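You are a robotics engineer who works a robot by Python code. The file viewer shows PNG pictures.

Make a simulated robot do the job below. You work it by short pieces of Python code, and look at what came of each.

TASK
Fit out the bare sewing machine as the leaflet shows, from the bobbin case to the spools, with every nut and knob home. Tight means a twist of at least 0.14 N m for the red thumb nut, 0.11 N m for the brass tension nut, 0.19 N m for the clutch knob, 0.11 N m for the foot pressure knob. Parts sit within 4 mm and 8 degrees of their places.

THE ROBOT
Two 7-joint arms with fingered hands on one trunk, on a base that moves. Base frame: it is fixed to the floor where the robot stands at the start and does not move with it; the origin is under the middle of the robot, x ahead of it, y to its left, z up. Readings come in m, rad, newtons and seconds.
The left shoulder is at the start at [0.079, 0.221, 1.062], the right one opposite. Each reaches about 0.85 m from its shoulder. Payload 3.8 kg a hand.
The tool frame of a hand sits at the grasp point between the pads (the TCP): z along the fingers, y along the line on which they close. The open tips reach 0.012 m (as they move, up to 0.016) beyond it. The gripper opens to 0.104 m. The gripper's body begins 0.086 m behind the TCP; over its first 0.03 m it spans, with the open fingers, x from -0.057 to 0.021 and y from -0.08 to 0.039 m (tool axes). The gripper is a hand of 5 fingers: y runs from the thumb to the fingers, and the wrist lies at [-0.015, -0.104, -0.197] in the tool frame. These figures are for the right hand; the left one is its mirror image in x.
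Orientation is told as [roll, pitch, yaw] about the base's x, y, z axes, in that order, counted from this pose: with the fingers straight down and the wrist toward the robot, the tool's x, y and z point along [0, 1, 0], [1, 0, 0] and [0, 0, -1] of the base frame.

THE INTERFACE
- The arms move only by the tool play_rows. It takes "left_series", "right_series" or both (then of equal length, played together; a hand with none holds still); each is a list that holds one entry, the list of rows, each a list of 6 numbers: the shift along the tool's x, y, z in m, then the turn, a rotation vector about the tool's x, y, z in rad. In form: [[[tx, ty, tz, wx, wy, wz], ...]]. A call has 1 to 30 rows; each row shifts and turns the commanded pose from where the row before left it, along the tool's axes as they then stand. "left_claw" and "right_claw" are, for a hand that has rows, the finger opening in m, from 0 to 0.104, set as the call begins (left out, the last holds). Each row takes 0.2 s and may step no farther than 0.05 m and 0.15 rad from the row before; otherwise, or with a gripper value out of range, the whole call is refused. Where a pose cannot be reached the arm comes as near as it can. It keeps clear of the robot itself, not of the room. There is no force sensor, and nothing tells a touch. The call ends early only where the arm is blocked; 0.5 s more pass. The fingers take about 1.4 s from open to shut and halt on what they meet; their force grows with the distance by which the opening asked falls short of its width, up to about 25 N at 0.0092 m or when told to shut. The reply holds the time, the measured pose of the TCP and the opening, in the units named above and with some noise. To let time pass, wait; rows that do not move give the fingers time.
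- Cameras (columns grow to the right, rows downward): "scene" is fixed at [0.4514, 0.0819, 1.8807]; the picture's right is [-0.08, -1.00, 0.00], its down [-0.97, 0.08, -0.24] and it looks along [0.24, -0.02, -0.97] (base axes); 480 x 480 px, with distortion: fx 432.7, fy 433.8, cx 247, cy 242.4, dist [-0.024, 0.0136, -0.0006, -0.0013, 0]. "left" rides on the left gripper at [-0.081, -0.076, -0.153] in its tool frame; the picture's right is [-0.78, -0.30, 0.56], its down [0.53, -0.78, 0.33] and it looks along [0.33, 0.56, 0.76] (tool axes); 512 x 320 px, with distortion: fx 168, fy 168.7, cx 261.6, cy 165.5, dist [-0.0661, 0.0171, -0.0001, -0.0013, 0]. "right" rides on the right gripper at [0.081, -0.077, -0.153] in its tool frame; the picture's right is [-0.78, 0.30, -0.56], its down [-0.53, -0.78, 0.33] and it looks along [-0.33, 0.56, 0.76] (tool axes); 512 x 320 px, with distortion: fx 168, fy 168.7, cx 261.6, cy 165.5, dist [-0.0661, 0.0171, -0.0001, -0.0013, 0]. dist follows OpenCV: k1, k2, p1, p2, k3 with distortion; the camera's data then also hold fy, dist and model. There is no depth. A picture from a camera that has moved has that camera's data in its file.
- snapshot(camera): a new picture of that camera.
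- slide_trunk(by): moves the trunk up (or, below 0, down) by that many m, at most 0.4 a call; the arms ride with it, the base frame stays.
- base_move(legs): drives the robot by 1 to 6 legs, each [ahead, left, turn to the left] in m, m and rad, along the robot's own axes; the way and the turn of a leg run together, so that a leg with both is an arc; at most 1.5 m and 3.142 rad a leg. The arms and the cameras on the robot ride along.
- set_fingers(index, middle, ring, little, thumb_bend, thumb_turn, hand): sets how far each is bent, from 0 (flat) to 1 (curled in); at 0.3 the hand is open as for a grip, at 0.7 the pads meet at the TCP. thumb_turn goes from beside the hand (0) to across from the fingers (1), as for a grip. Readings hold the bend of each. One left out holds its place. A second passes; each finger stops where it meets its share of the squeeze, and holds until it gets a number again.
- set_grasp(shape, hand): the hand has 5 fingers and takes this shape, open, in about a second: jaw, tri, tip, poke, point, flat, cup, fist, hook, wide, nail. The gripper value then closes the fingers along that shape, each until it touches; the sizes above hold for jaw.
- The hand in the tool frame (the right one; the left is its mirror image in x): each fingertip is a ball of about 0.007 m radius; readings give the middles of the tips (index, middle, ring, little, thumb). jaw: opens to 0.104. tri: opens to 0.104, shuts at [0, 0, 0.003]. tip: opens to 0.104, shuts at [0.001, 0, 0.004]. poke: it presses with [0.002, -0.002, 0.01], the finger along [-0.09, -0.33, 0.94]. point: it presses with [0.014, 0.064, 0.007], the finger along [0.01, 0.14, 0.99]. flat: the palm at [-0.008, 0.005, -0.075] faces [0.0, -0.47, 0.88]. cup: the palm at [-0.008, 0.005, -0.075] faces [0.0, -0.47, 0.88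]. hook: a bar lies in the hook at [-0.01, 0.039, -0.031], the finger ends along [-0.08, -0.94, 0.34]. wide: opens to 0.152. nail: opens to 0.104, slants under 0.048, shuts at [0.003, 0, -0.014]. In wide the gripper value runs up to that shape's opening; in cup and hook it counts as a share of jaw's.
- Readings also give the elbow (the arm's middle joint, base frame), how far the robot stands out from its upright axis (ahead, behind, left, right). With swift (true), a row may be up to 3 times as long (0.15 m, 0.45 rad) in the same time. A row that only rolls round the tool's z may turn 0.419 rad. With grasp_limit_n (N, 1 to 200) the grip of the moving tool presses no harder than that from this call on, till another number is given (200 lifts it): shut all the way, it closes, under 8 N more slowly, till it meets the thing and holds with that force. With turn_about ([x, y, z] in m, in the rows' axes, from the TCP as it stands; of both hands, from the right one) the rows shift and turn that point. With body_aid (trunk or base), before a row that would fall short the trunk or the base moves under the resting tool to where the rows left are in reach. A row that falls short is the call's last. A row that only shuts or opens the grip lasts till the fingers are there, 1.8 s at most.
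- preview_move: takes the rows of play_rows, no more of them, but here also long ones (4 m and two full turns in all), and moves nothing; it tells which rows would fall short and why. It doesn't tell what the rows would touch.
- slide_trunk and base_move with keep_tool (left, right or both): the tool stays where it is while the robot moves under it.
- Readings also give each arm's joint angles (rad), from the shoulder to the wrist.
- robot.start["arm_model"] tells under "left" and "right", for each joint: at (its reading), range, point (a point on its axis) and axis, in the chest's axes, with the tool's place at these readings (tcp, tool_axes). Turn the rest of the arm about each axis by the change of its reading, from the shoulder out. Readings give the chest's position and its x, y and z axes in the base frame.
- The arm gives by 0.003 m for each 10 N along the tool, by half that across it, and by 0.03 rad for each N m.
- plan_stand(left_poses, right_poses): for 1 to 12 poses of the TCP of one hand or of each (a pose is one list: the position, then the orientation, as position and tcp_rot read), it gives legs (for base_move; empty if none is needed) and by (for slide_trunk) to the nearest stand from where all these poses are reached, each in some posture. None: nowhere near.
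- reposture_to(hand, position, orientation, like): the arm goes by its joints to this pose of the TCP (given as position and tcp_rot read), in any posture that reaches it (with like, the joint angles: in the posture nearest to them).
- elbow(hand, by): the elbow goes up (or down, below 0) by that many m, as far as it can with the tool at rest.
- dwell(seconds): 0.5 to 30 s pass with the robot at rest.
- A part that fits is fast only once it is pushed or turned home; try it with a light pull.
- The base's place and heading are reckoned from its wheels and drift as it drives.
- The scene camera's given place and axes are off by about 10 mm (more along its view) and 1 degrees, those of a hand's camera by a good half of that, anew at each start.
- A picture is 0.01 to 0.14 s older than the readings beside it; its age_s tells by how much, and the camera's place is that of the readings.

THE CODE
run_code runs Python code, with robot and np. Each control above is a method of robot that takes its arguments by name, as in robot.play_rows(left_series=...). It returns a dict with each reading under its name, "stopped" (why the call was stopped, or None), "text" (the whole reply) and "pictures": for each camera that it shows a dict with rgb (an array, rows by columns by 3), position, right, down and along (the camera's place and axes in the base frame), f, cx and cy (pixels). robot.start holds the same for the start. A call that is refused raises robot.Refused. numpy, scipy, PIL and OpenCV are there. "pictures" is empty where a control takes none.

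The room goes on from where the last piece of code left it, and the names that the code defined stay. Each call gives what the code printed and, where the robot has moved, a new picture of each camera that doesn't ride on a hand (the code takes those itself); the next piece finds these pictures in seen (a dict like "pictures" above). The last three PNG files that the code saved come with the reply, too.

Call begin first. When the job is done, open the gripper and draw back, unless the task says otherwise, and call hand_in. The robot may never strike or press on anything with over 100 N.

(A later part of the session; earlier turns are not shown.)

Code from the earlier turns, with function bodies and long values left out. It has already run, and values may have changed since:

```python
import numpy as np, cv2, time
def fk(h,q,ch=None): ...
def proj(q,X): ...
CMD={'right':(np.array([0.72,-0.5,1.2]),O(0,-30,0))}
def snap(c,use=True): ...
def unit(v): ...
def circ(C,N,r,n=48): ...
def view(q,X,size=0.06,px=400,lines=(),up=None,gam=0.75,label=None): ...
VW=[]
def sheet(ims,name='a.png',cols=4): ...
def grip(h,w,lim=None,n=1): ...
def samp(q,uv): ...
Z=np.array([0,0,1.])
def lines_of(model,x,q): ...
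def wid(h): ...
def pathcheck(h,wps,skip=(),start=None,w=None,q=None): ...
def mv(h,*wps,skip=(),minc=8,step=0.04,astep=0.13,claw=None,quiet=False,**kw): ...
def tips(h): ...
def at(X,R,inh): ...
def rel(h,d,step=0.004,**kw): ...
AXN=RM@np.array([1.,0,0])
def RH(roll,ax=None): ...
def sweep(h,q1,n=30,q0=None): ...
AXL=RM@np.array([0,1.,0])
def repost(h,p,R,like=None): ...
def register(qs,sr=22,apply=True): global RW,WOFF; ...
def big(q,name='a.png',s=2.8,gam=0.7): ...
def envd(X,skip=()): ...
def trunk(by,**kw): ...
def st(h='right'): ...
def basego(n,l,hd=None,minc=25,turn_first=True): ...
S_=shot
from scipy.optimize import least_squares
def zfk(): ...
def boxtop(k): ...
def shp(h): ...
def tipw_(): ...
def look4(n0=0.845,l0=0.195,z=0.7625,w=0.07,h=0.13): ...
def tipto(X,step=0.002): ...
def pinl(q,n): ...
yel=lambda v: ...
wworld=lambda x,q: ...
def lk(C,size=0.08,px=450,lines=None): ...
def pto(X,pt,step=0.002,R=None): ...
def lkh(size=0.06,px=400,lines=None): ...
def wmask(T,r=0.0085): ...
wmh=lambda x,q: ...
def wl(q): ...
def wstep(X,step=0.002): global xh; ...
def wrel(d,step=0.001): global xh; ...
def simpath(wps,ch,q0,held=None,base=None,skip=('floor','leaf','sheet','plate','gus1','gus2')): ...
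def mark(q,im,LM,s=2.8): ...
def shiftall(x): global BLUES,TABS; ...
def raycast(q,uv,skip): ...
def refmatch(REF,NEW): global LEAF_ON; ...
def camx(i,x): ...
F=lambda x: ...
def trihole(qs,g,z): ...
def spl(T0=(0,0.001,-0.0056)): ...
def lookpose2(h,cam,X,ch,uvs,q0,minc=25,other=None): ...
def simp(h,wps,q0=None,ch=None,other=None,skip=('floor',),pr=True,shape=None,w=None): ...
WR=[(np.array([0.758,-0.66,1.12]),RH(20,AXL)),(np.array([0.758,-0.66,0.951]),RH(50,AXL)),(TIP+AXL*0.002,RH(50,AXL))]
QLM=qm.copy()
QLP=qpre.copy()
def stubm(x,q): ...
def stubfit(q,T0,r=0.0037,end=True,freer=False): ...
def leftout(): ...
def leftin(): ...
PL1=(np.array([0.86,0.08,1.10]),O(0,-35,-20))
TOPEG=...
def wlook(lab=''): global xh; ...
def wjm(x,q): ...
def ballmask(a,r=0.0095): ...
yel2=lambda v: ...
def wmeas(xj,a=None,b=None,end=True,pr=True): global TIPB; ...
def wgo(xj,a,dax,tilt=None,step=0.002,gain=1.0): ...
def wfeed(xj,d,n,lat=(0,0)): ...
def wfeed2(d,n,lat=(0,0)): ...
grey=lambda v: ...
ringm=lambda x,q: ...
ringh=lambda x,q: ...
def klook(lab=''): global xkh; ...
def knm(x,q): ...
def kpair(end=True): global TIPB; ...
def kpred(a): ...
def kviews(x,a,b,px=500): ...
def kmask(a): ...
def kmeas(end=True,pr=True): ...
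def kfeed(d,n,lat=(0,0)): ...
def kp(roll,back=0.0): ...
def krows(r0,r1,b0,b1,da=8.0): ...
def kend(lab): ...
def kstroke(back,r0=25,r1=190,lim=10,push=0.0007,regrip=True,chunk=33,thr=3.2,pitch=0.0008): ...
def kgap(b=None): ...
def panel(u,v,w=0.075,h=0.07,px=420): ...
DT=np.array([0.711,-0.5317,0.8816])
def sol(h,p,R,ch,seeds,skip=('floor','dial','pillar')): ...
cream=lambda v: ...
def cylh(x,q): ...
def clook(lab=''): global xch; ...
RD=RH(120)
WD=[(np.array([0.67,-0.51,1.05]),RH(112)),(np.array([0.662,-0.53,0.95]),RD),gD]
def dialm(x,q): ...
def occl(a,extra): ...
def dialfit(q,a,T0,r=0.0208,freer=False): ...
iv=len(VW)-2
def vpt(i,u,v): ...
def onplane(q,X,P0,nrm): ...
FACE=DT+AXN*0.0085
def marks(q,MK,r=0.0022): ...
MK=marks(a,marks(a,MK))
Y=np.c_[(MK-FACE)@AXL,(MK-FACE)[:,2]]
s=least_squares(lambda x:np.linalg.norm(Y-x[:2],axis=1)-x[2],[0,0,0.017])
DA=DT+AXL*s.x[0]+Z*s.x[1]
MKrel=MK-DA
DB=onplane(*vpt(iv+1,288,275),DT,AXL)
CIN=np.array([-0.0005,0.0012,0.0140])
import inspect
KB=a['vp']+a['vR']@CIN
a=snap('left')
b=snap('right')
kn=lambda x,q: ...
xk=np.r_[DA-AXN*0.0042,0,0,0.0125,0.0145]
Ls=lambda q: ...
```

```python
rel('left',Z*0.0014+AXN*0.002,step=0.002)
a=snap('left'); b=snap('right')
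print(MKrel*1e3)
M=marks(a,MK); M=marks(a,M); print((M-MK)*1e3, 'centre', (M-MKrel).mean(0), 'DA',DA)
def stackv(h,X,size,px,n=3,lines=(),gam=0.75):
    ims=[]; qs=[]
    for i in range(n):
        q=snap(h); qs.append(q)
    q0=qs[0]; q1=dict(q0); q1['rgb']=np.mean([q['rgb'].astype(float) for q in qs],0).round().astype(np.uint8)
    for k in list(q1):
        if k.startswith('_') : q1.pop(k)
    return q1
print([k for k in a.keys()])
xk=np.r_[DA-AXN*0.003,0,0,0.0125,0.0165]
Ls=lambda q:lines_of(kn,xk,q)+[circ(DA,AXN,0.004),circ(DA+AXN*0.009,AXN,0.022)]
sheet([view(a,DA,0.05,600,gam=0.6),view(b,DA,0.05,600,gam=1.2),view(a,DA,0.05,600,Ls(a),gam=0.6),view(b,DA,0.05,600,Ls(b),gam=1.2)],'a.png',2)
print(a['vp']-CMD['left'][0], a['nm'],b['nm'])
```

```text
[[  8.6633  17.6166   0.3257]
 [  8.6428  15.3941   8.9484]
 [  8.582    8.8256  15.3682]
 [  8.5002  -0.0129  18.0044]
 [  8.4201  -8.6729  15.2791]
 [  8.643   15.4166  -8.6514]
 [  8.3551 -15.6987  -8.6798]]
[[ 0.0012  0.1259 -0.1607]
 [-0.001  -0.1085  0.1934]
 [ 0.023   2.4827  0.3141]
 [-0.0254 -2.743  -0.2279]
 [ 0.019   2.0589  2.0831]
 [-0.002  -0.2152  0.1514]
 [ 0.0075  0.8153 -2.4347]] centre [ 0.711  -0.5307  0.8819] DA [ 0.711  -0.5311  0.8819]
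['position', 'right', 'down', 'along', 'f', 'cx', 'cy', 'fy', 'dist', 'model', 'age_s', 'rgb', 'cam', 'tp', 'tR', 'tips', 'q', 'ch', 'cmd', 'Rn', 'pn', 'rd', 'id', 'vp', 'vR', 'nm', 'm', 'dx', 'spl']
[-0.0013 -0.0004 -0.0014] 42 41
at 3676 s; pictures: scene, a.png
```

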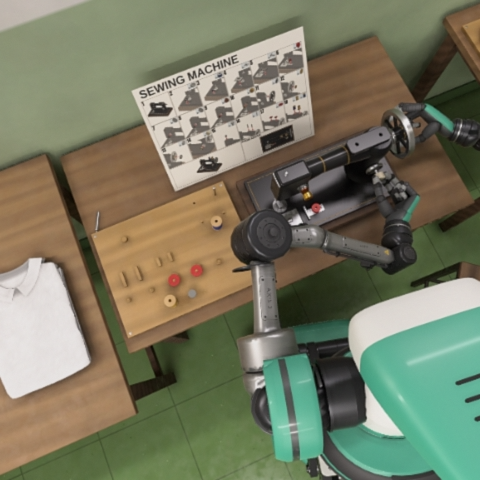

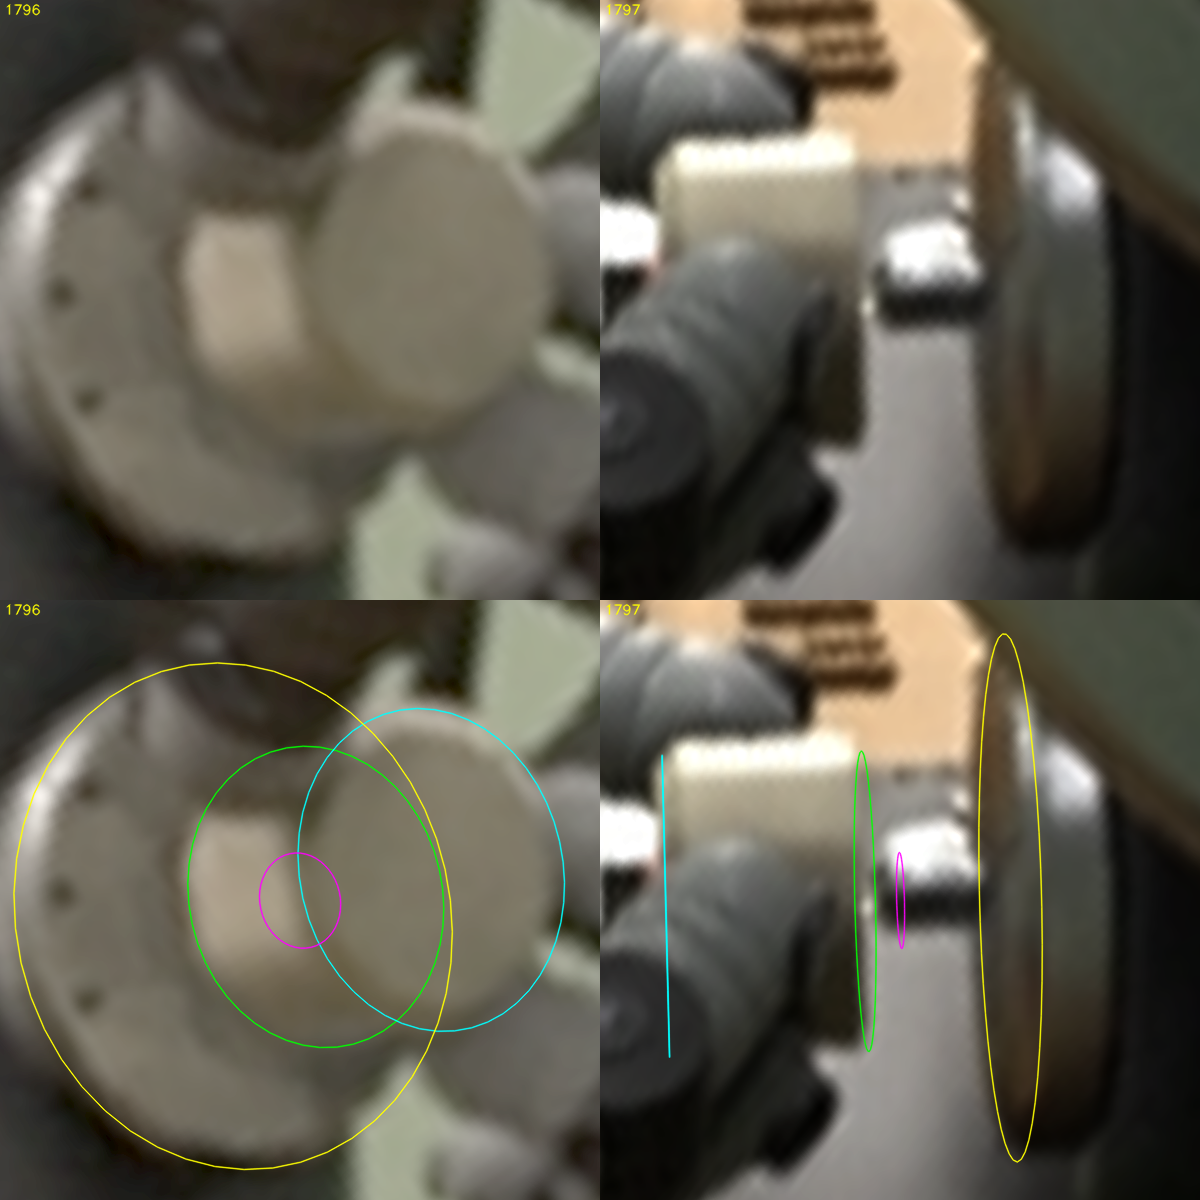

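```python
z0=a['vp'][2]; l0=a['vp'][1]; n0=a['vp'][0]
rel('left',Z*0.0012,step=0.002); a=snap('left'); print('dz',(a['vp'][2]-z0)*1e3,(a['vp'][1]-l0)*1e3,(a['vp'][0]-n0)*1e3)
ims=[]; off0=a['vp']-CMD['left'][0]
for i in range(6):
    rel('left',AXN*0.001,step=0.001); a=snap('left'); off=a['vp']-CMD['left'][0]
    print(i,((a['vp']-np.array([n0,l0,z0]))*1e3).round(1),((off-off0)*1e3).round(1),round(wid('left')*1e3,1))
    if i%2==1 or (off-off0)[0]<-0.0012:
        b=snap('right'); ims+=[view(a,DA,0.05,400,gam=0.6),view(b,DA,0.05,400,gam=1.0)]
    if (off-off0)[0]<-0.0012: break
sheet(ims[0::2]+ims[1::2],'a.png',len(ims)//2)
```

```text
dz 1.5791234182828129 0.07255678605100346 0.7810798052152457
0 [0.6 0.  1.7] [-1.2 -0.   0.1] 18.4
1 [2.3 0.6 2.3] [-0.5  0.5  0.7] 20.8
2 [2.7 0.7 2.2] [-1.1  0.6  0.6] 20.6
3 [3.1 0.4 2.2] [-1.7  0.4  0.7] 20.6
at 3678 s; pictures: scene, a.png
```

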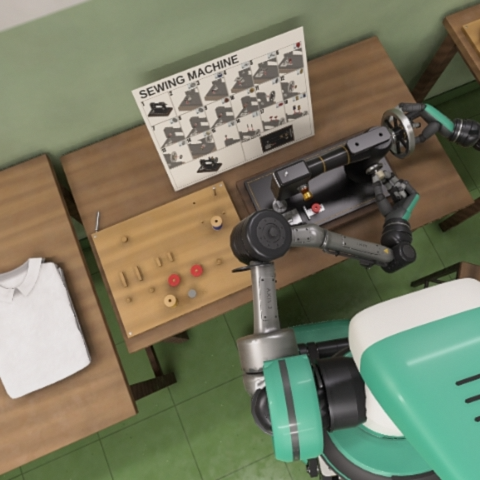

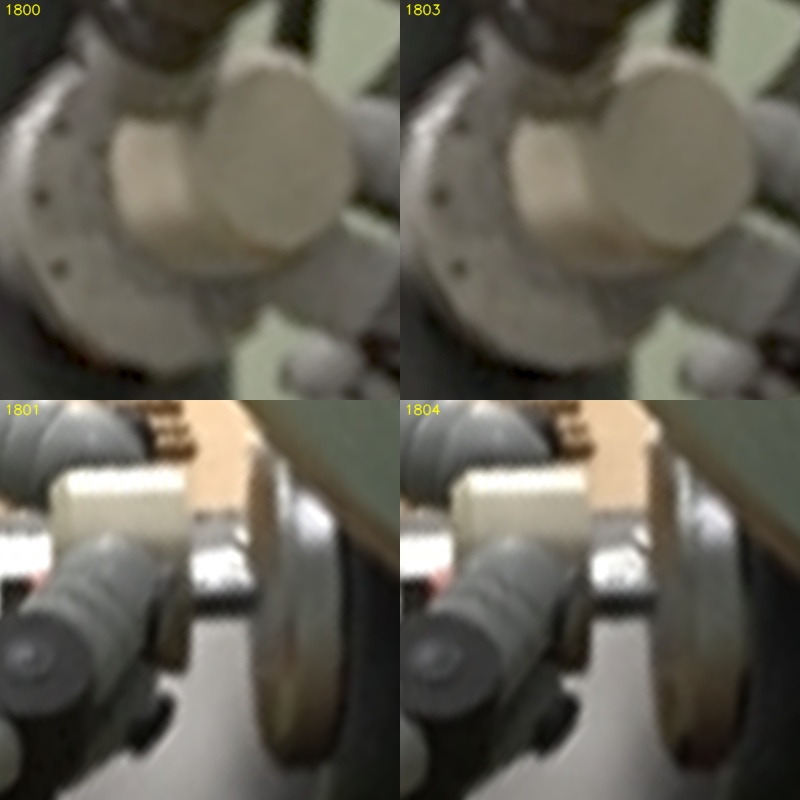

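```python
def edgez(b,nn,z0_,z1_,lw=0.0008):
    zs=np.arange(z0_,z1_,0.0001); v=np.mean([samp(b,proj(b,np.array([DA+AXN*(nn+d)+Z*z for z in zs]))).astype(float).mean(1) for d in (-lw,0,lw)],0)
    g=v[:-10]-v[10:]; i=g.argmax(); w=np.clip(g-g.max()*0.5,0,None)*(np.abs(np.arange(len(g))-i)<12); return (zs[5:-5]*w).sum()/w.sum(),g.max()
def kz(b,nk):
    zs,g1=edgez(b,0.004,-0.006,0.001); zk,g2=edgez(b,nk,-0.017,-0.007,0.0004); return (zk-zs)*1e3+9.2,g1,g2   # + = knob high
print('old',kz(S_(1797),-0.005),kz(S_(1804),-0.0028))
rel('left',-AXN*0.003,step=0.002)
for i in range(4):
    b=snap('right'); e=kz(b,-0.0045); a=snap('left'); print(np.round(e,2),((a['vp']-np.array([n0,l0,z0]))*1e3).round(1))
    if abs(e[0])<0.35: break
    rel('left',-Z*e[0]*1e-3*0.7,step=0.002)
xk=np.r_[DA-AXN*0.003,0,0,0.0125,0.0165]
sheet([view(a,DA,0.05,600,gam=0.6),view(b,DA,0.05,600,gam=1.2),view(a,DA,0.05,600,Ls(a),gam=0.6),view(b,DA,0.05,600,Ls(b),gam=1.2)],'a.png',2)
```

```text
old (np.float64(-1.2728879079442041), np.float64(69.01423166401725), np.float64(71.25003381001952)) (np.float64(1.9936455931310775), np.float64(66.93028205508699), np.float64(72.8081702154787))
[ 1.41 63.61 72.33] [1.2 0.1 1.8]
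[ 1.4  65.69 75.02] [1.1 0.1 1.7]
[ 0.04 66.33 75.63] [0.6 0.3 0.2]
at 3681 s; pictures: scene, a.png
```

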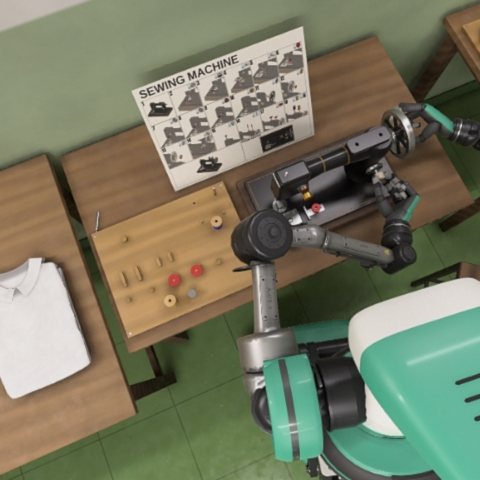

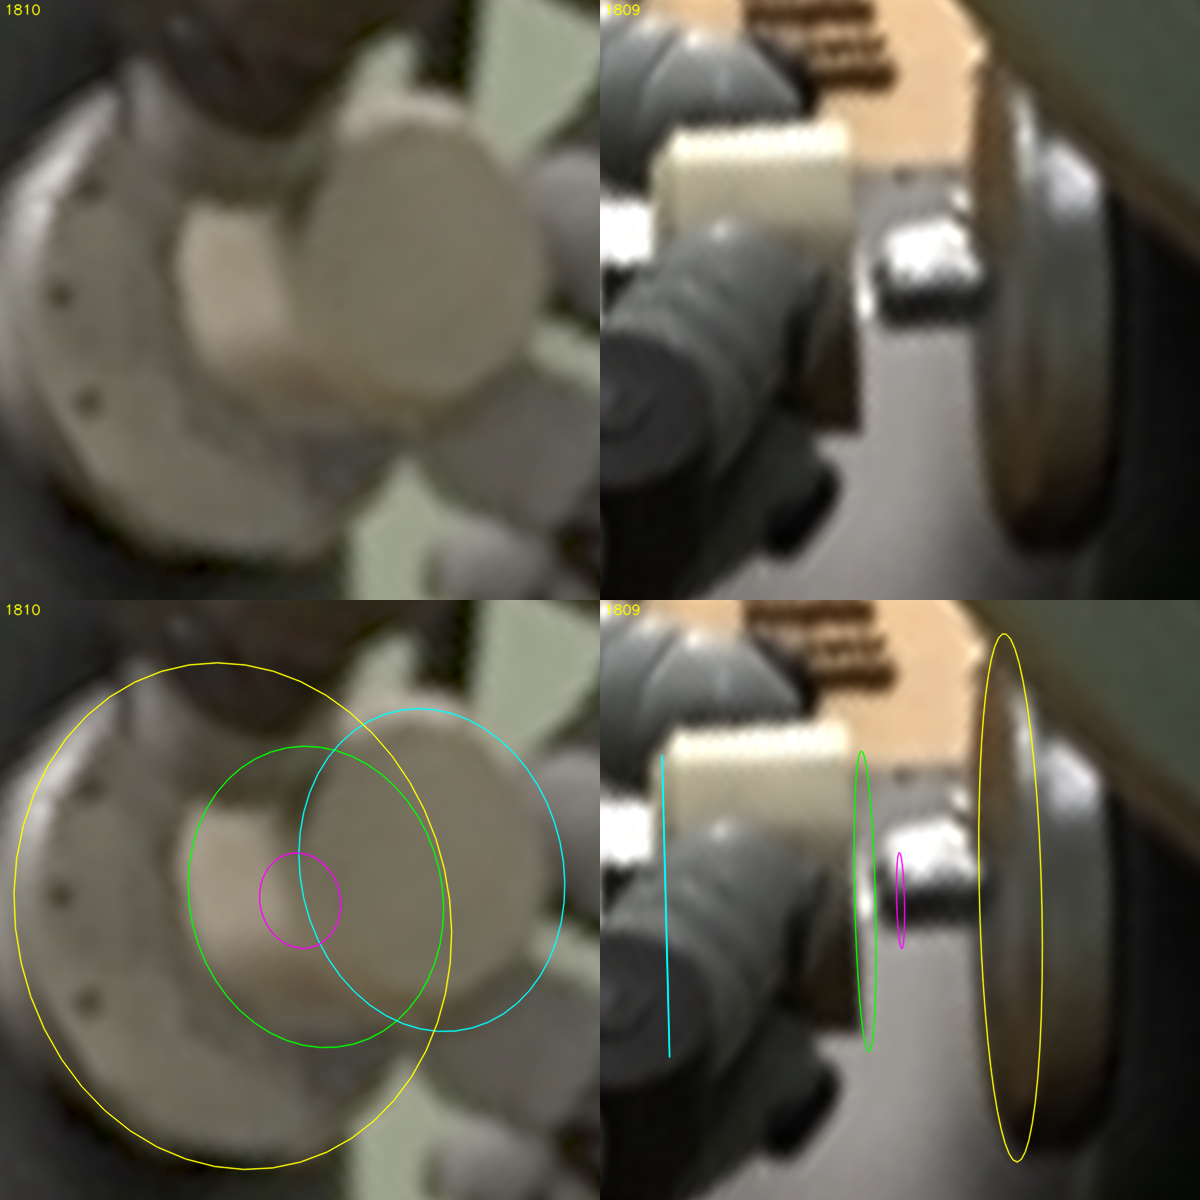

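```python
P0=a['vp'].copy()
for i in range(4):
    a=snap('left'); b=snap('right'); e=kz(b,-0.0045); d=(a['vp']-P0)*1e3; print(np.round(e,2),d.round(1))
    el=d[1]+1.2
    if abs(e[0])<0.4 and abs(el)<0.35: break
    rel('left',-Z*e[0]*1e-3*0.7*(abs(e[0])>0.3)-AXL*el*1e-3*0.8*(abs(el)>0.25),step=0.002)
ims=[view(a,DA,0.05,400,gam=0.6),view(b,DA,0.05,400,gam=1.0)]; off0=a['vp']-CMD['left'][0]; print('off0',off0*1e3)
for i in range(8):
    rel('left',AXN*0.001,step=0.001); a=snap('left'); off=a['vp']-CMD['left'][0]
    print(i,((a['vp']-P0)*1e3).round(1),((off-off0)*1e3).round(1),round(wid('left')*1e3,1))
    stop=off[0]<-0.003
    if i in (3,7) or stop:
        b=snap('right'); ims+=[view(a,DA,0.05,400,gam=0.6),view(b,DA,0.05,400,gam=1.0)]
    if stop: break
sheet(ims[0::2]+ims[1::2],'a.png',len(ims)//2)
```

```text
[ 0.03 67.41 77.59] [-0.  0.  0.]
[-0.09 64.04 69.55] [ 0.4 -1.2  0.3]
off0 [-1.2233 -0.3886 -0.133 ]
0 [ 1.3 -1.7 -0.2] [-0.2 -0.4 -0.5] 20.2
1 [ 2.2 -1.4 -0.1] [-0.2 -0.2 -0.4] 20.2
2 [ 2.4 -1.2  0.1] [-1.1  0.  -0.2] 19.7
3 [ 2.5 -1.1 -0.2] [-2.   0.2 -0.5] 19.8
at 3684 s; pictures: scene, a.png
```

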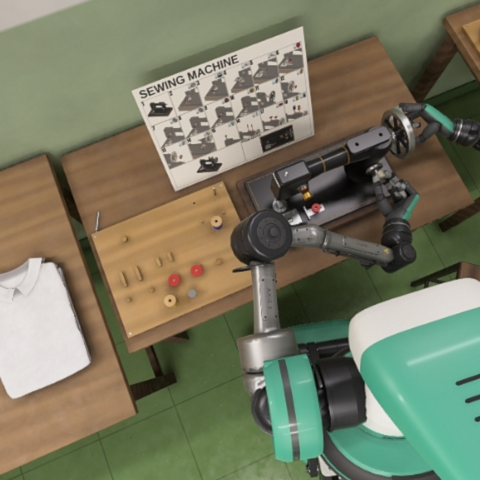

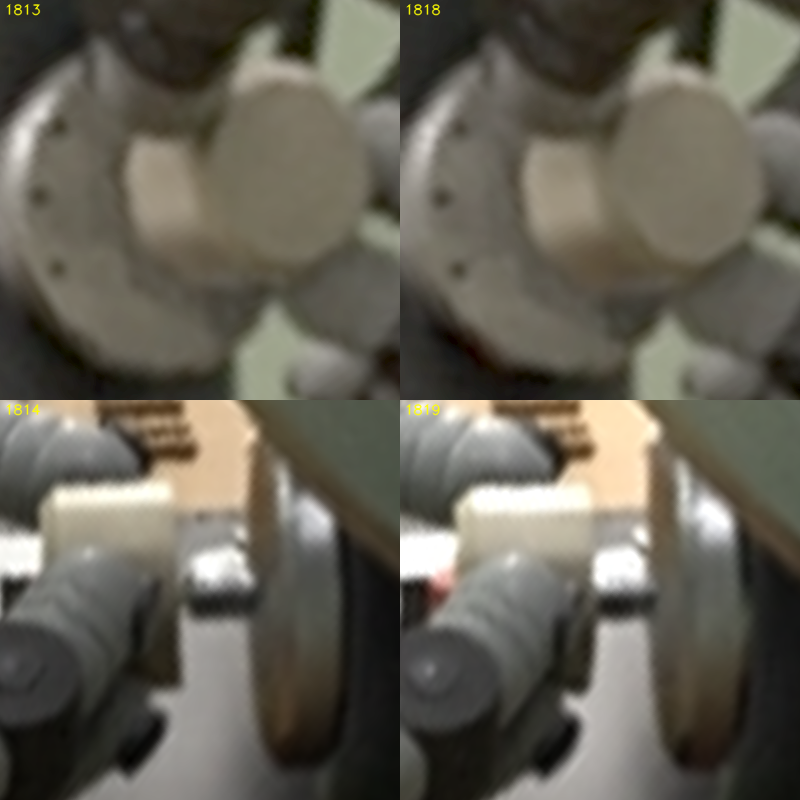

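```python
C0=CMD['left'][0].copy()-AXN*0.0004; a=snap('left'); nref=(a['vp']-P0)@AXN; print('nref',nref*1e3); got=False
log=[]
for r_,N_ in ((0.0012,8),(0.0019,10),(0.0026,12)):
    for k in range(N_):
        t=2*np.pi*k/N_; tgt=C0+r_*(np.cos(t)*AXL+np.sin(t)*Z)
        rel('left',tgt-CMD['left'][0],step=0.002); a=snap('left'); d=(a['vp']-P0)*1e3; log.append(d)
        print(r_,k,d.round(1),round(wid('left')*1e3,1))
        if d[0]>nref*1e3+0.85: got=True; break
    if got: break
b=snap('right'); print(got,kz(b,-0.0028))
sheet([view(a,DA,0.05,500,gam=0.6),view(b,DA,0.05,500,gam=1.0)],'a.png',2)
```

```text
nref 2.4673931984607576
0.0012 0 [ 4.7 -0.   0.2] 18.9
True (np.float64(-0.2860317436949753), np.float64(73.91313830921813), np.float64(26.049021354328296))
at 3684 s; pictures: scene, a.png
```

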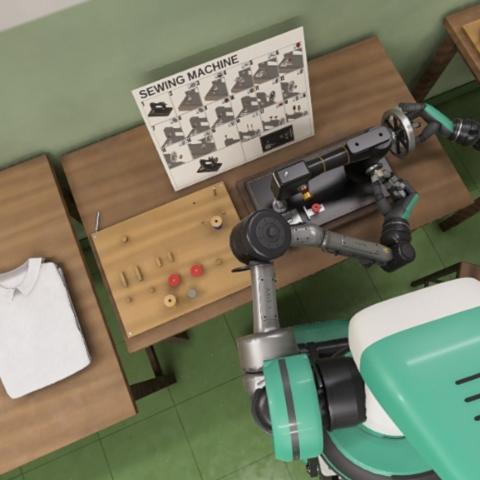

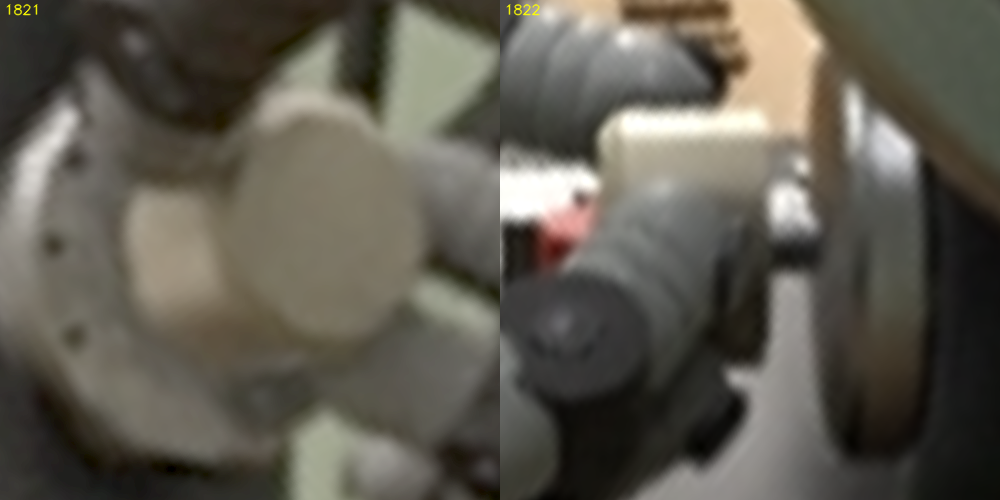

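```python
ims=[]
for i in range(12):
    rel('left',AXN*0.001,step=0.001); a=snap('left'); off=a['vp']-CMD['left'][0]
    print(i,((a['vp']-P0)*1e3).round(1),(off*1e3).round(1),round(wid('left')*1e3,1))
    if off[0]<-0.0038: break
b=snap('right')
sheet([view(a,DA,0.05,500,gam=0.6),view(b,DA,0.05,500,gam=1.0)],'a.png',2)
```

```text
0 [6.1 0.3 0. ] [-0.2 -0.1 -0.4] 18.1
1 [ 6.3  0.2 -0.1] [-1.  -0.1 -0.5] 18.1
2 [7.4 0.3 0.1] [-0.9 -0.  -0.3] 18.7
3 [ 8.3 -0.2  0.2] [-1.  -0.5 -0.2] 19.2
4 [9.1 0.1 0.3] [-1.2 -0.2 -0.2] 19.4
5 [10.6  0.1  0. ] [-0.6 -0.2 -0.4] 19.4
6 [10.9  0.1 -0. ] [-1.3 -0.2 -0.5] 19.4
7 [11.4  0.1 -0.3] [-1.9 -0.2 -0.7] 19.2
8 [11.6 -0.2 -0.5] [-2.7 -0.4 -1. ] 19.4
9 [11.6 -0.1 -0.6] [-3.7 -0.4 -1. ] 19.4
10 [12.  -0.1 -0.5] [-4.2 -0.3 -1. ] 19.5
at 3689 s; pictures: scene, a.png
```

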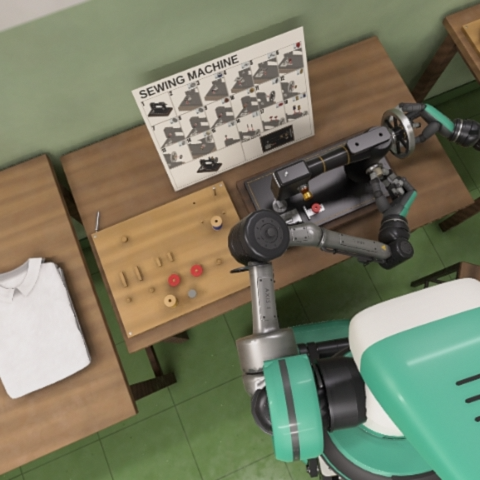

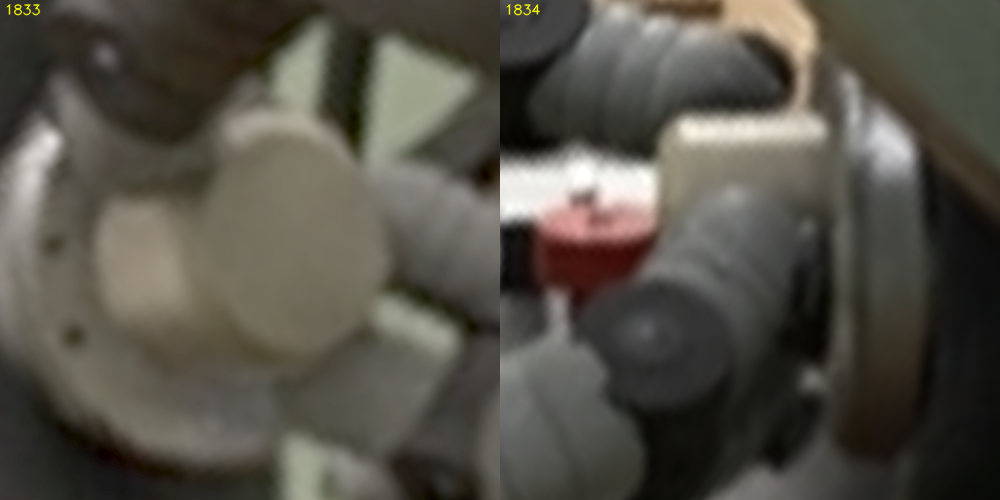

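```python
print(tips('left').round(4))
for i in range(7):
    rel('left',-AXN*0.001,step=0.001); a=snap('left'); off=a['vp']-CMD['left'][0]
    print(i,((a['vp']-P0)*1e3).round(1),(off*1e3).round(1),round(wid('left')*1e3,1))
b=snap('right')
sheet([view(a,DA,0.05,500,gam=0.6),view(b,DA,0.05,500,gam=1.0)],'a.png',2)
```

```text
[[-0.0081  0.0168  0.0027]
 [ 0.0085  0.0154  0.0032]
 [ 0.0254 -0.0039 -0.065 ]
 [ 0.0374 -0.0057 -0.0698]
 [-0.0004 -0.0157  0.0035]]
0 [11.9 -0.2 -0.5] [-3.4 -0.4 -1. ] 19.5
1 [11.8 -0.  -0.4] [-2.5 -0.3 -0.8] 19.5
2 [11.7 -0.  -0.4] [-1.6 -0.3 -0.8] 19.5
3 [11.5  0.1 -0.2] [-0.8 -0.2 -0.7] 19.5
4 [11.1 -0.1 -0.1] [-0.2 -0.3 -0.5] 19.4
5 [11. -0. -0.] [ 0.7 -0.3 -0.5] 19.4
6 [10.5  0.3 -0.1] [ 1.2 -0.  -0.6] 19.5
at 3692 s; pictures: scene, a.png
```

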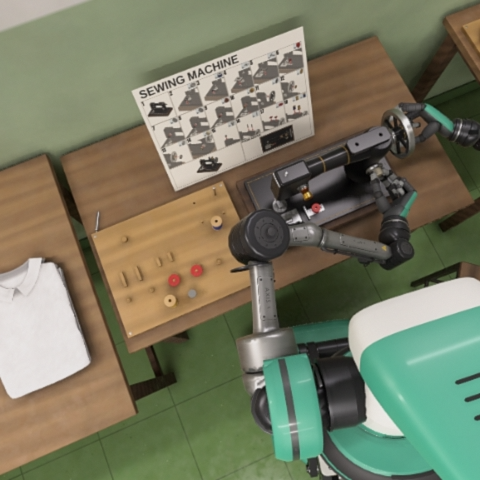

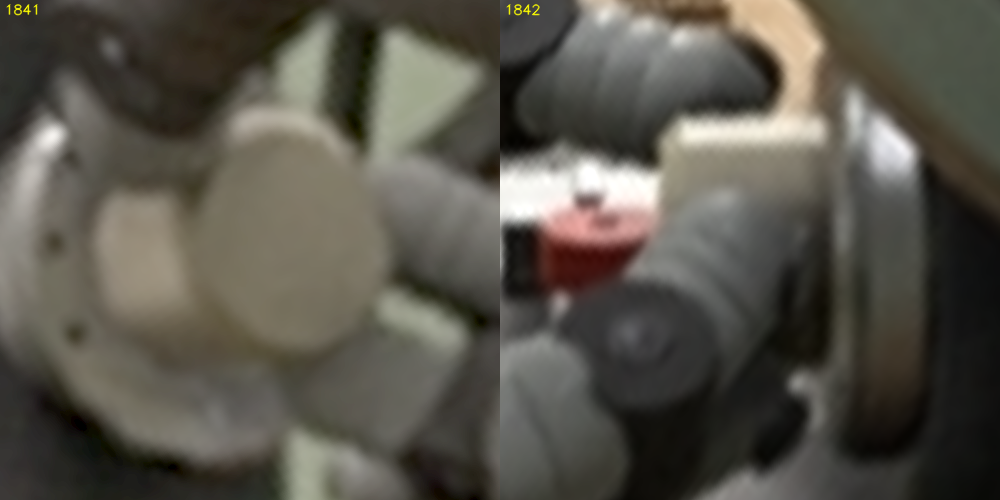

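```python
def kface(b):
    ns=np.arange(-0.014,-0.004,0.0001); v=np.mean([samp(b,proj(b,np.array([DA+AXN*n_+Z*z for n_ in ns]))).astype(float).mean(1) for z in (0.0055,0.006,0.0065)],0)
    g=v[:-10]-v[10:]; i=g.argmax(); w=np.clip(g-g.max()*0.5,0,None)*(np.abs(np.arange(len(g))-i)<12); return round((ns[5:-5]*w).sum()/w.sum()*1e3,2),round(g.max())
print('face',kface(S_(1834)),kface(b))
for i in range(2):
    rel('left',-AXN*0.0008,step=0.001); a=snap('left'); off=a['vp']-CMD['left'][0]
    print(i,((a['vp']-P0)*1e3).round(1),(off*1e3).round(1),round(wid('left')*1e3,1))
b=snap('right'); print('face',kface(b)); ims=[view(b,DA,0.05,400,gam=1.0)]
rel('left',AXN*0.0035,step=0.001)
grip('left',0.044,200,3)
rel('left',-AXN*0.028,step=0.005)
a=snap('left'); b=snap('right'); print('face',kface(b)); ims+=[view(b,DA,0.05,400,gam=1.0),view(a,DA,0.05,400,gam=0.6)]
sheet(ims,'a.png',3); st('left')
```

```text
face (np.float64(-9.32), 90) (np.float64(-9.17), 85)
0 [10.   0.4 -0.1] [ 1.5  0.1 -0.6] 19.3
1 [ 9.8  0.4 -0.1] [ 2.1  0.1 -0.5] 19.3
face (np.float64(-9.2), 87)
face (np.float64(-9.44), 96)
[ 0.676 -0.528  0.884] [ 90.1  30.1 -90.6] [ 1.92  0.02 -1.97  1.95  0.24 -1.48 -0.04] elb [ 0.63 -0.18  1.08] [(24, 'dial', 'index'), (35, 'pillar', 'index')] 1.0732
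at 3698 s; pictures: scene, a.png
```

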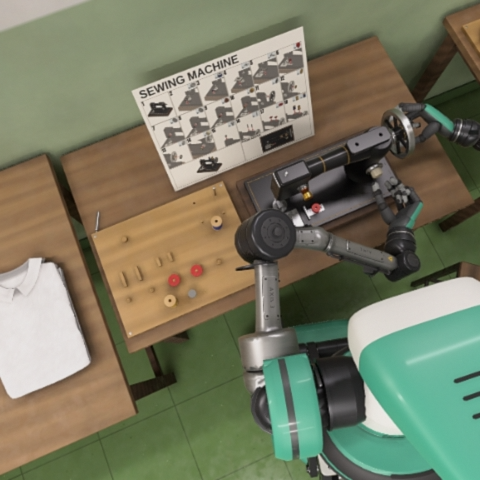

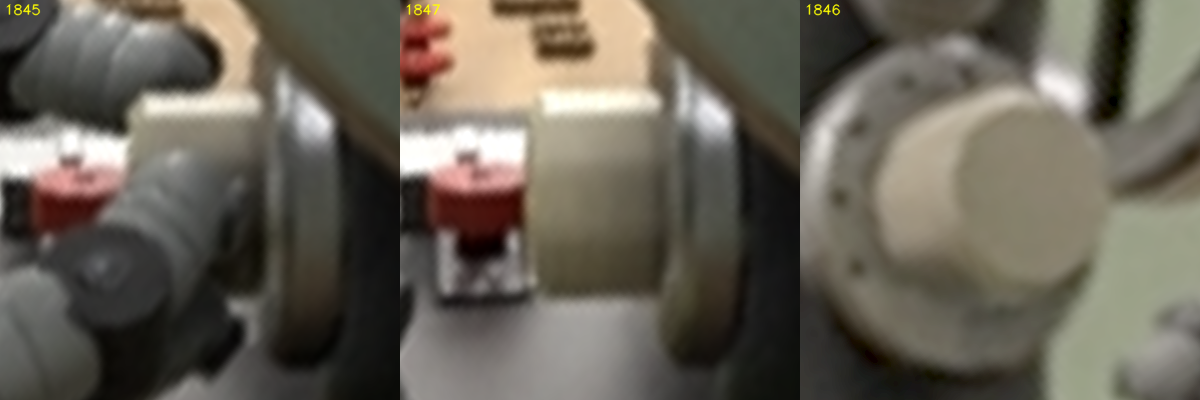

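```python
grip('left',0.004,200,3)
a=snap('left'); F=DA-AXN*0.0093
tgt=F-AXN*(0.0108+0.003); rel('left',tgt-a['vp'],step=0.004); a=snap('left'); print((a['vp']-F)*1e3)
for i in range(12):
    rel('left',AXN*0.0012,step=0.0015); a=snap('left'); off=a['vp']-CMD['left'][0]
    print(i,((a['vp']-F)*1e3).round(1),(off*1e3).round(1),round(wid('left')*1e3,1))
    if off[0]<-0.0062: break
b=snap('right'); ims=[view(b,DA,0.05,400,gam=1.0)]
rel('left',-AXN*0.03,step=0.005)
a=snap('left'); b=snap('right'); print('face',kface(b)); ims+=[view(b,DA,0.05,400,gam=1.0),view(a,DA,0.05,400,gam=0.6)]
sheet(ims,'a.png',3); st('left')
print(WD); print(QLP,QLM,PL1)
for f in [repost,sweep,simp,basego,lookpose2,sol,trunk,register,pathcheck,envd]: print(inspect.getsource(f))
```

```text
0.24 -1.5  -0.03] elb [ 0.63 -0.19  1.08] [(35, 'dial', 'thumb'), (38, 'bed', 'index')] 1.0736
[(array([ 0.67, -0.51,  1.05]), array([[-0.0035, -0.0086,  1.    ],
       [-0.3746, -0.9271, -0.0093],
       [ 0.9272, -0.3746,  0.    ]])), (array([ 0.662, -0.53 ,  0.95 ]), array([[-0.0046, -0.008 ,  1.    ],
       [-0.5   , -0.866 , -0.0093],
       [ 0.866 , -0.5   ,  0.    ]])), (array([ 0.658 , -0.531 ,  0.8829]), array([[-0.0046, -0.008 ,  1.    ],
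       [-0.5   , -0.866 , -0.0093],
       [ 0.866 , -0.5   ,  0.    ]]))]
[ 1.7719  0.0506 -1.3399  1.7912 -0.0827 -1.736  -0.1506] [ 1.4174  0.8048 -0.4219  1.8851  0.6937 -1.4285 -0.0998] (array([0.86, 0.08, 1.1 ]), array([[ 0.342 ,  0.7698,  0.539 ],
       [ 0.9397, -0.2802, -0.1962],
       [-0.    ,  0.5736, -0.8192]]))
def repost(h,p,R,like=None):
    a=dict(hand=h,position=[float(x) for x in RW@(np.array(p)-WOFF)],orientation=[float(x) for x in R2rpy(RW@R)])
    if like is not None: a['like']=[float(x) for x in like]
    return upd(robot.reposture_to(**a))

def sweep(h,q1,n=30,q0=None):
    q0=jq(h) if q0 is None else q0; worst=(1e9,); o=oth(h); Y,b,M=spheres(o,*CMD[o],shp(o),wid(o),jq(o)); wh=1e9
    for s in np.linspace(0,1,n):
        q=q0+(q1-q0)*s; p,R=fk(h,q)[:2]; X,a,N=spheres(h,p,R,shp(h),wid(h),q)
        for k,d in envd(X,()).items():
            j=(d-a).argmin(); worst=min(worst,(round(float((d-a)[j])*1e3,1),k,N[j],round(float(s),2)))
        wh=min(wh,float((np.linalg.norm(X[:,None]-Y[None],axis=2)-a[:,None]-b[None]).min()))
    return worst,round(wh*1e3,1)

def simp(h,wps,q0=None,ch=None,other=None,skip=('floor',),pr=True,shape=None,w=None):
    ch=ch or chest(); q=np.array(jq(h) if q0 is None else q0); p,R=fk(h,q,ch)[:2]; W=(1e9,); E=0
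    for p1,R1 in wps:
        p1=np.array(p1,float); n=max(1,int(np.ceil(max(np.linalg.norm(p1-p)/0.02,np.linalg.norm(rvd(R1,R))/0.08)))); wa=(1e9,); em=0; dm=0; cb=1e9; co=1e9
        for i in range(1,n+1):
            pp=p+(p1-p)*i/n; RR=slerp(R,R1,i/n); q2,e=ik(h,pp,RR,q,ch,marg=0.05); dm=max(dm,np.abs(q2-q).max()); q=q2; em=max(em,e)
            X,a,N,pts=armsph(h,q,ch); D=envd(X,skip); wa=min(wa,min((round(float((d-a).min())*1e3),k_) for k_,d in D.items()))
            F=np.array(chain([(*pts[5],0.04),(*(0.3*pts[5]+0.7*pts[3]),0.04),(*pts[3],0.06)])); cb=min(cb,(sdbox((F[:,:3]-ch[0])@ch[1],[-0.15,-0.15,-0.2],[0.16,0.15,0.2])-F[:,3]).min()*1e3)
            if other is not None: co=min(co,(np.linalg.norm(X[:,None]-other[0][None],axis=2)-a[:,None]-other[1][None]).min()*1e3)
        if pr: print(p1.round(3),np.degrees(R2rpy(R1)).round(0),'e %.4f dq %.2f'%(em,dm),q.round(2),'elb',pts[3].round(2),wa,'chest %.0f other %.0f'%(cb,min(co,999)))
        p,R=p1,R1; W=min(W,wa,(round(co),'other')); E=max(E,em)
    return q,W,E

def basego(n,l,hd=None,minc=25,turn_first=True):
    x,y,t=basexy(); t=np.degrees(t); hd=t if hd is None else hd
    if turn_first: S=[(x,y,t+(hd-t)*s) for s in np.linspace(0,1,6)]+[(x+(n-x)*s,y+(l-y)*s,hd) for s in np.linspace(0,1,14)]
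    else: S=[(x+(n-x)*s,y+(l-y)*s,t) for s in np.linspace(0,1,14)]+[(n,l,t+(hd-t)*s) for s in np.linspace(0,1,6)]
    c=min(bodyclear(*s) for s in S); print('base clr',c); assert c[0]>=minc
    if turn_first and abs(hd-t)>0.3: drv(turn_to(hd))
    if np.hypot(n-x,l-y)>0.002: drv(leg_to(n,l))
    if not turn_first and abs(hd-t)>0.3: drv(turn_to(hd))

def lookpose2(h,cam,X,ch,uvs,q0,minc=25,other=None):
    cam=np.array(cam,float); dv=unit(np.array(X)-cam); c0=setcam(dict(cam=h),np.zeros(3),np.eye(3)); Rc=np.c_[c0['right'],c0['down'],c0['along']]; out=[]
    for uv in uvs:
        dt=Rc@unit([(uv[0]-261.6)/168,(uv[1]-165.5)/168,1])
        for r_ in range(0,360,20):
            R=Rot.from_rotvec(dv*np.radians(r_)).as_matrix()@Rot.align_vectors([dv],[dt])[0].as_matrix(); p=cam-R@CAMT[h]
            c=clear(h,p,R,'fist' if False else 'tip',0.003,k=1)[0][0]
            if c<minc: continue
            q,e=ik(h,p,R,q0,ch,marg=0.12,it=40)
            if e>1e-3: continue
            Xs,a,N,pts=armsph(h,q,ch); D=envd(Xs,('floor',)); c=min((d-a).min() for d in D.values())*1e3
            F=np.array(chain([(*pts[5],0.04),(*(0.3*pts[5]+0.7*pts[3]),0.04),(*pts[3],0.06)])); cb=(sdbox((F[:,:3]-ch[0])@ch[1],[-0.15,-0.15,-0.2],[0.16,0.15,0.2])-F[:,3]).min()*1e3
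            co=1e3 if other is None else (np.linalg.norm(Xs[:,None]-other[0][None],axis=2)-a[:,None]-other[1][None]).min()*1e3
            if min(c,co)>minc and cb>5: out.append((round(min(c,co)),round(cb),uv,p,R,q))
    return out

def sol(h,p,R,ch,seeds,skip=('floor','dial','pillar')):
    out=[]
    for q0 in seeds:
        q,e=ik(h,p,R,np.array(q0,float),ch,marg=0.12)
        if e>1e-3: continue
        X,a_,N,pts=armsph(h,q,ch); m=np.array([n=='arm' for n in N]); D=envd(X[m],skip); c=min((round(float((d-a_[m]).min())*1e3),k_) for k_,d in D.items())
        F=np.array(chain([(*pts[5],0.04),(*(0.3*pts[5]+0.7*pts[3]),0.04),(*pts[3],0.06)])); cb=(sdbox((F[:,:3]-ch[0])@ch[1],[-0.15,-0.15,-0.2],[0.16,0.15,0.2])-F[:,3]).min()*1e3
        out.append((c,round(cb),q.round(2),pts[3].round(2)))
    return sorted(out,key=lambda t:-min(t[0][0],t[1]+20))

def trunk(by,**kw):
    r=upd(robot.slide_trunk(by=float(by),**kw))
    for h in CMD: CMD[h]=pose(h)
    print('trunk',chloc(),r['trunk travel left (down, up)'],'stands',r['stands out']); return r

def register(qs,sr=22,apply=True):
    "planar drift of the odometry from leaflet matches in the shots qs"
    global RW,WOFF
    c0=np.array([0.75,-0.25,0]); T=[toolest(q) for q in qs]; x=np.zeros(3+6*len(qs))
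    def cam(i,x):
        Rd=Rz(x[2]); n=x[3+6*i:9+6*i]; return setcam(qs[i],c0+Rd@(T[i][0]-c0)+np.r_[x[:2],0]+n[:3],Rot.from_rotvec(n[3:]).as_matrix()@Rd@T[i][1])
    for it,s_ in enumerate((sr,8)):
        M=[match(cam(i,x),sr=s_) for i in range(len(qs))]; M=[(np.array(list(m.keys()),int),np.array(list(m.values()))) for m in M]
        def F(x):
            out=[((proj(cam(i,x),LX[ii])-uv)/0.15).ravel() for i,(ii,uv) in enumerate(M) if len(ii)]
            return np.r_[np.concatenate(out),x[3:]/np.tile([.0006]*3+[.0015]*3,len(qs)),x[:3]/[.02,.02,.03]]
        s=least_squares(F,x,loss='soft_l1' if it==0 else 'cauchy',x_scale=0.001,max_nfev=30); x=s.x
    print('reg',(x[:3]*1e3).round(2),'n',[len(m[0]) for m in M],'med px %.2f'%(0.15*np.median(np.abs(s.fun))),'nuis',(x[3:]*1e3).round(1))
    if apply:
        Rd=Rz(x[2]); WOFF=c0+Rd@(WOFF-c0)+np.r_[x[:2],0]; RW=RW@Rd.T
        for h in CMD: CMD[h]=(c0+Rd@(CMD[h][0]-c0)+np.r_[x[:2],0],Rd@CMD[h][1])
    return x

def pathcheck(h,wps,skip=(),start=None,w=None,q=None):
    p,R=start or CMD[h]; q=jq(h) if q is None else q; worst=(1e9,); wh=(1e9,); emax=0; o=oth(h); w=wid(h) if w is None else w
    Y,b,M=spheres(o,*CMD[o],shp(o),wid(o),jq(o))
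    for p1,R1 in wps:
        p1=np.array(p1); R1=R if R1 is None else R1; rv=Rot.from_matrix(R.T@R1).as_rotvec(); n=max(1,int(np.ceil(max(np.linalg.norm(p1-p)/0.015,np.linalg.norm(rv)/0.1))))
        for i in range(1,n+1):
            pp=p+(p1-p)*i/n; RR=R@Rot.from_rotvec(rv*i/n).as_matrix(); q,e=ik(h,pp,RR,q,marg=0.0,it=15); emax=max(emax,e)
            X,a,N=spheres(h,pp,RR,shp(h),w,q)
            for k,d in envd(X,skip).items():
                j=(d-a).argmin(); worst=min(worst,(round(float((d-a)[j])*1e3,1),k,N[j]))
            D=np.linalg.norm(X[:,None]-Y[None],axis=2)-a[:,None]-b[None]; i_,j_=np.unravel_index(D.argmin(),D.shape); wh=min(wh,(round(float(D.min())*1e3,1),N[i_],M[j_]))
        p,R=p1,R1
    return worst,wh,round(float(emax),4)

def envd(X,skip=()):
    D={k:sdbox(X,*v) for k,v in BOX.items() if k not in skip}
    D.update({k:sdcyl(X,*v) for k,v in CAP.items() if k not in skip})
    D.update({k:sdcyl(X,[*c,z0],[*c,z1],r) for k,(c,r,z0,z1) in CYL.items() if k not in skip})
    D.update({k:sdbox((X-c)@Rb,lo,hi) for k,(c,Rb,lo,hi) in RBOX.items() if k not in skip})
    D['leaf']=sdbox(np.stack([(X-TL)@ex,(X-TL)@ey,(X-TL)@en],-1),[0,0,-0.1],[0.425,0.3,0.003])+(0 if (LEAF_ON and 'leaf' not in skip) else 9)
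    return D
at 3706 s; pictures: scene, a.png
```

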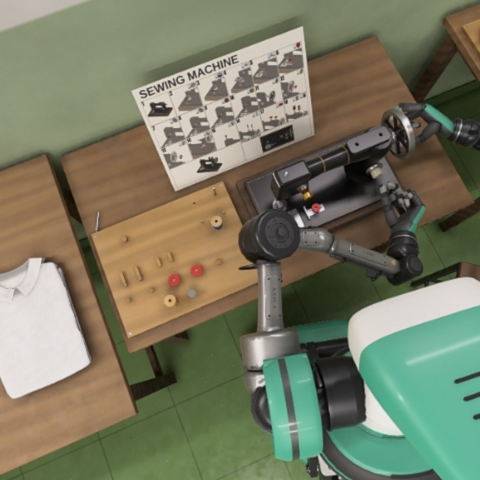

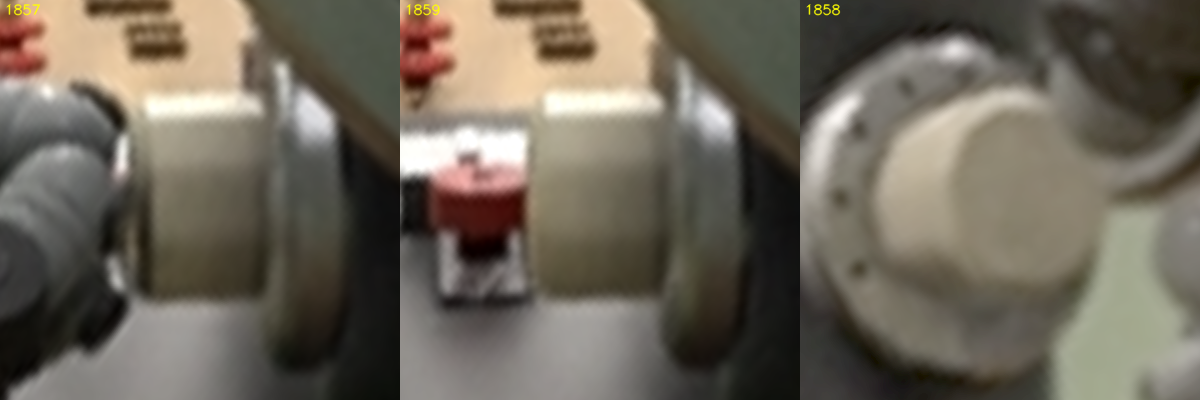

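```python
print(off*1e3,kface(b))
pL,RL=fk('left',QLP)[:2]
mv('left',WD[2],WD[1],WD[0],(pL,RL),minc=12); st('left')
print(sweep('left',QLM)); 
GOp,GOR=CMD['right']
WOUT=[(GOp+np.array([-0.01,-0.04,0.05]),GOR),(np.array([0.74,-0.70,0.95]),RH(55,AXL)),WR[0]]
simp('right',WOUT+[TOPEG[1]])
```

```text
[-6.7365 -0.7475  0.3257] (np.float64(-9.26), 100)
mv left (40.1, 'bed', 'index') (138.8, 'palm', 'arm')
[ 0.746 -0.5    1.127] [ 89.1  -6.  -67.7] [ 2.09  0.08 -1.59  1.79  0.23 -1.72  0.14] elb [ 0.62 -0.16  1.14] [(111, 'wheelM', 'index'), (123, 'top', 'index')] 1.0738
((109.0, 'wheelM', 'index', 0.0), 211.4)
[ 0.793 -0.688  0.898] [ 68. -18.   0.] e 0.0000 dq 0.02 [ 1.11  0.63 -0.4   0.83  2.16 -1.29 -0.4 ] elb [ 0.39 -0.72  0.93] (59, 'wheelM') chest 187 other 999
[ 0.74 -0.7   0.95] [ 90. -35.  -1.] e 0.0000 dq 0.05 [ 1.08  0.55 -0.21  0.67  2.44 -1.6  -0.54] elb [ 0.39 -0.71  0.92] (64, 'knobM') chest 187 other 999
[ 0.758 -0.66   1.12 ] [ 90. -70.  -1.] e 0.0000 dq 0.06 [ 1.4   0.4  -0.13  0.6   2.5  -1.68 -0.83] elb [ 0.46 -0.68  0.98] (65, 'knobM') chest 176 other 999
[ 0.75 -0.45  1.13] [ 45. -25.  15.] e 0.0002 dq 0.21 [ 1.47  0.73 -0.7   1.72  1.78 -0.97  0.39] elb [ 0.4  -0.74  1.01] (90, 'wheelM') chest 178 other 999
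at 3709 s; pictures: scene
```

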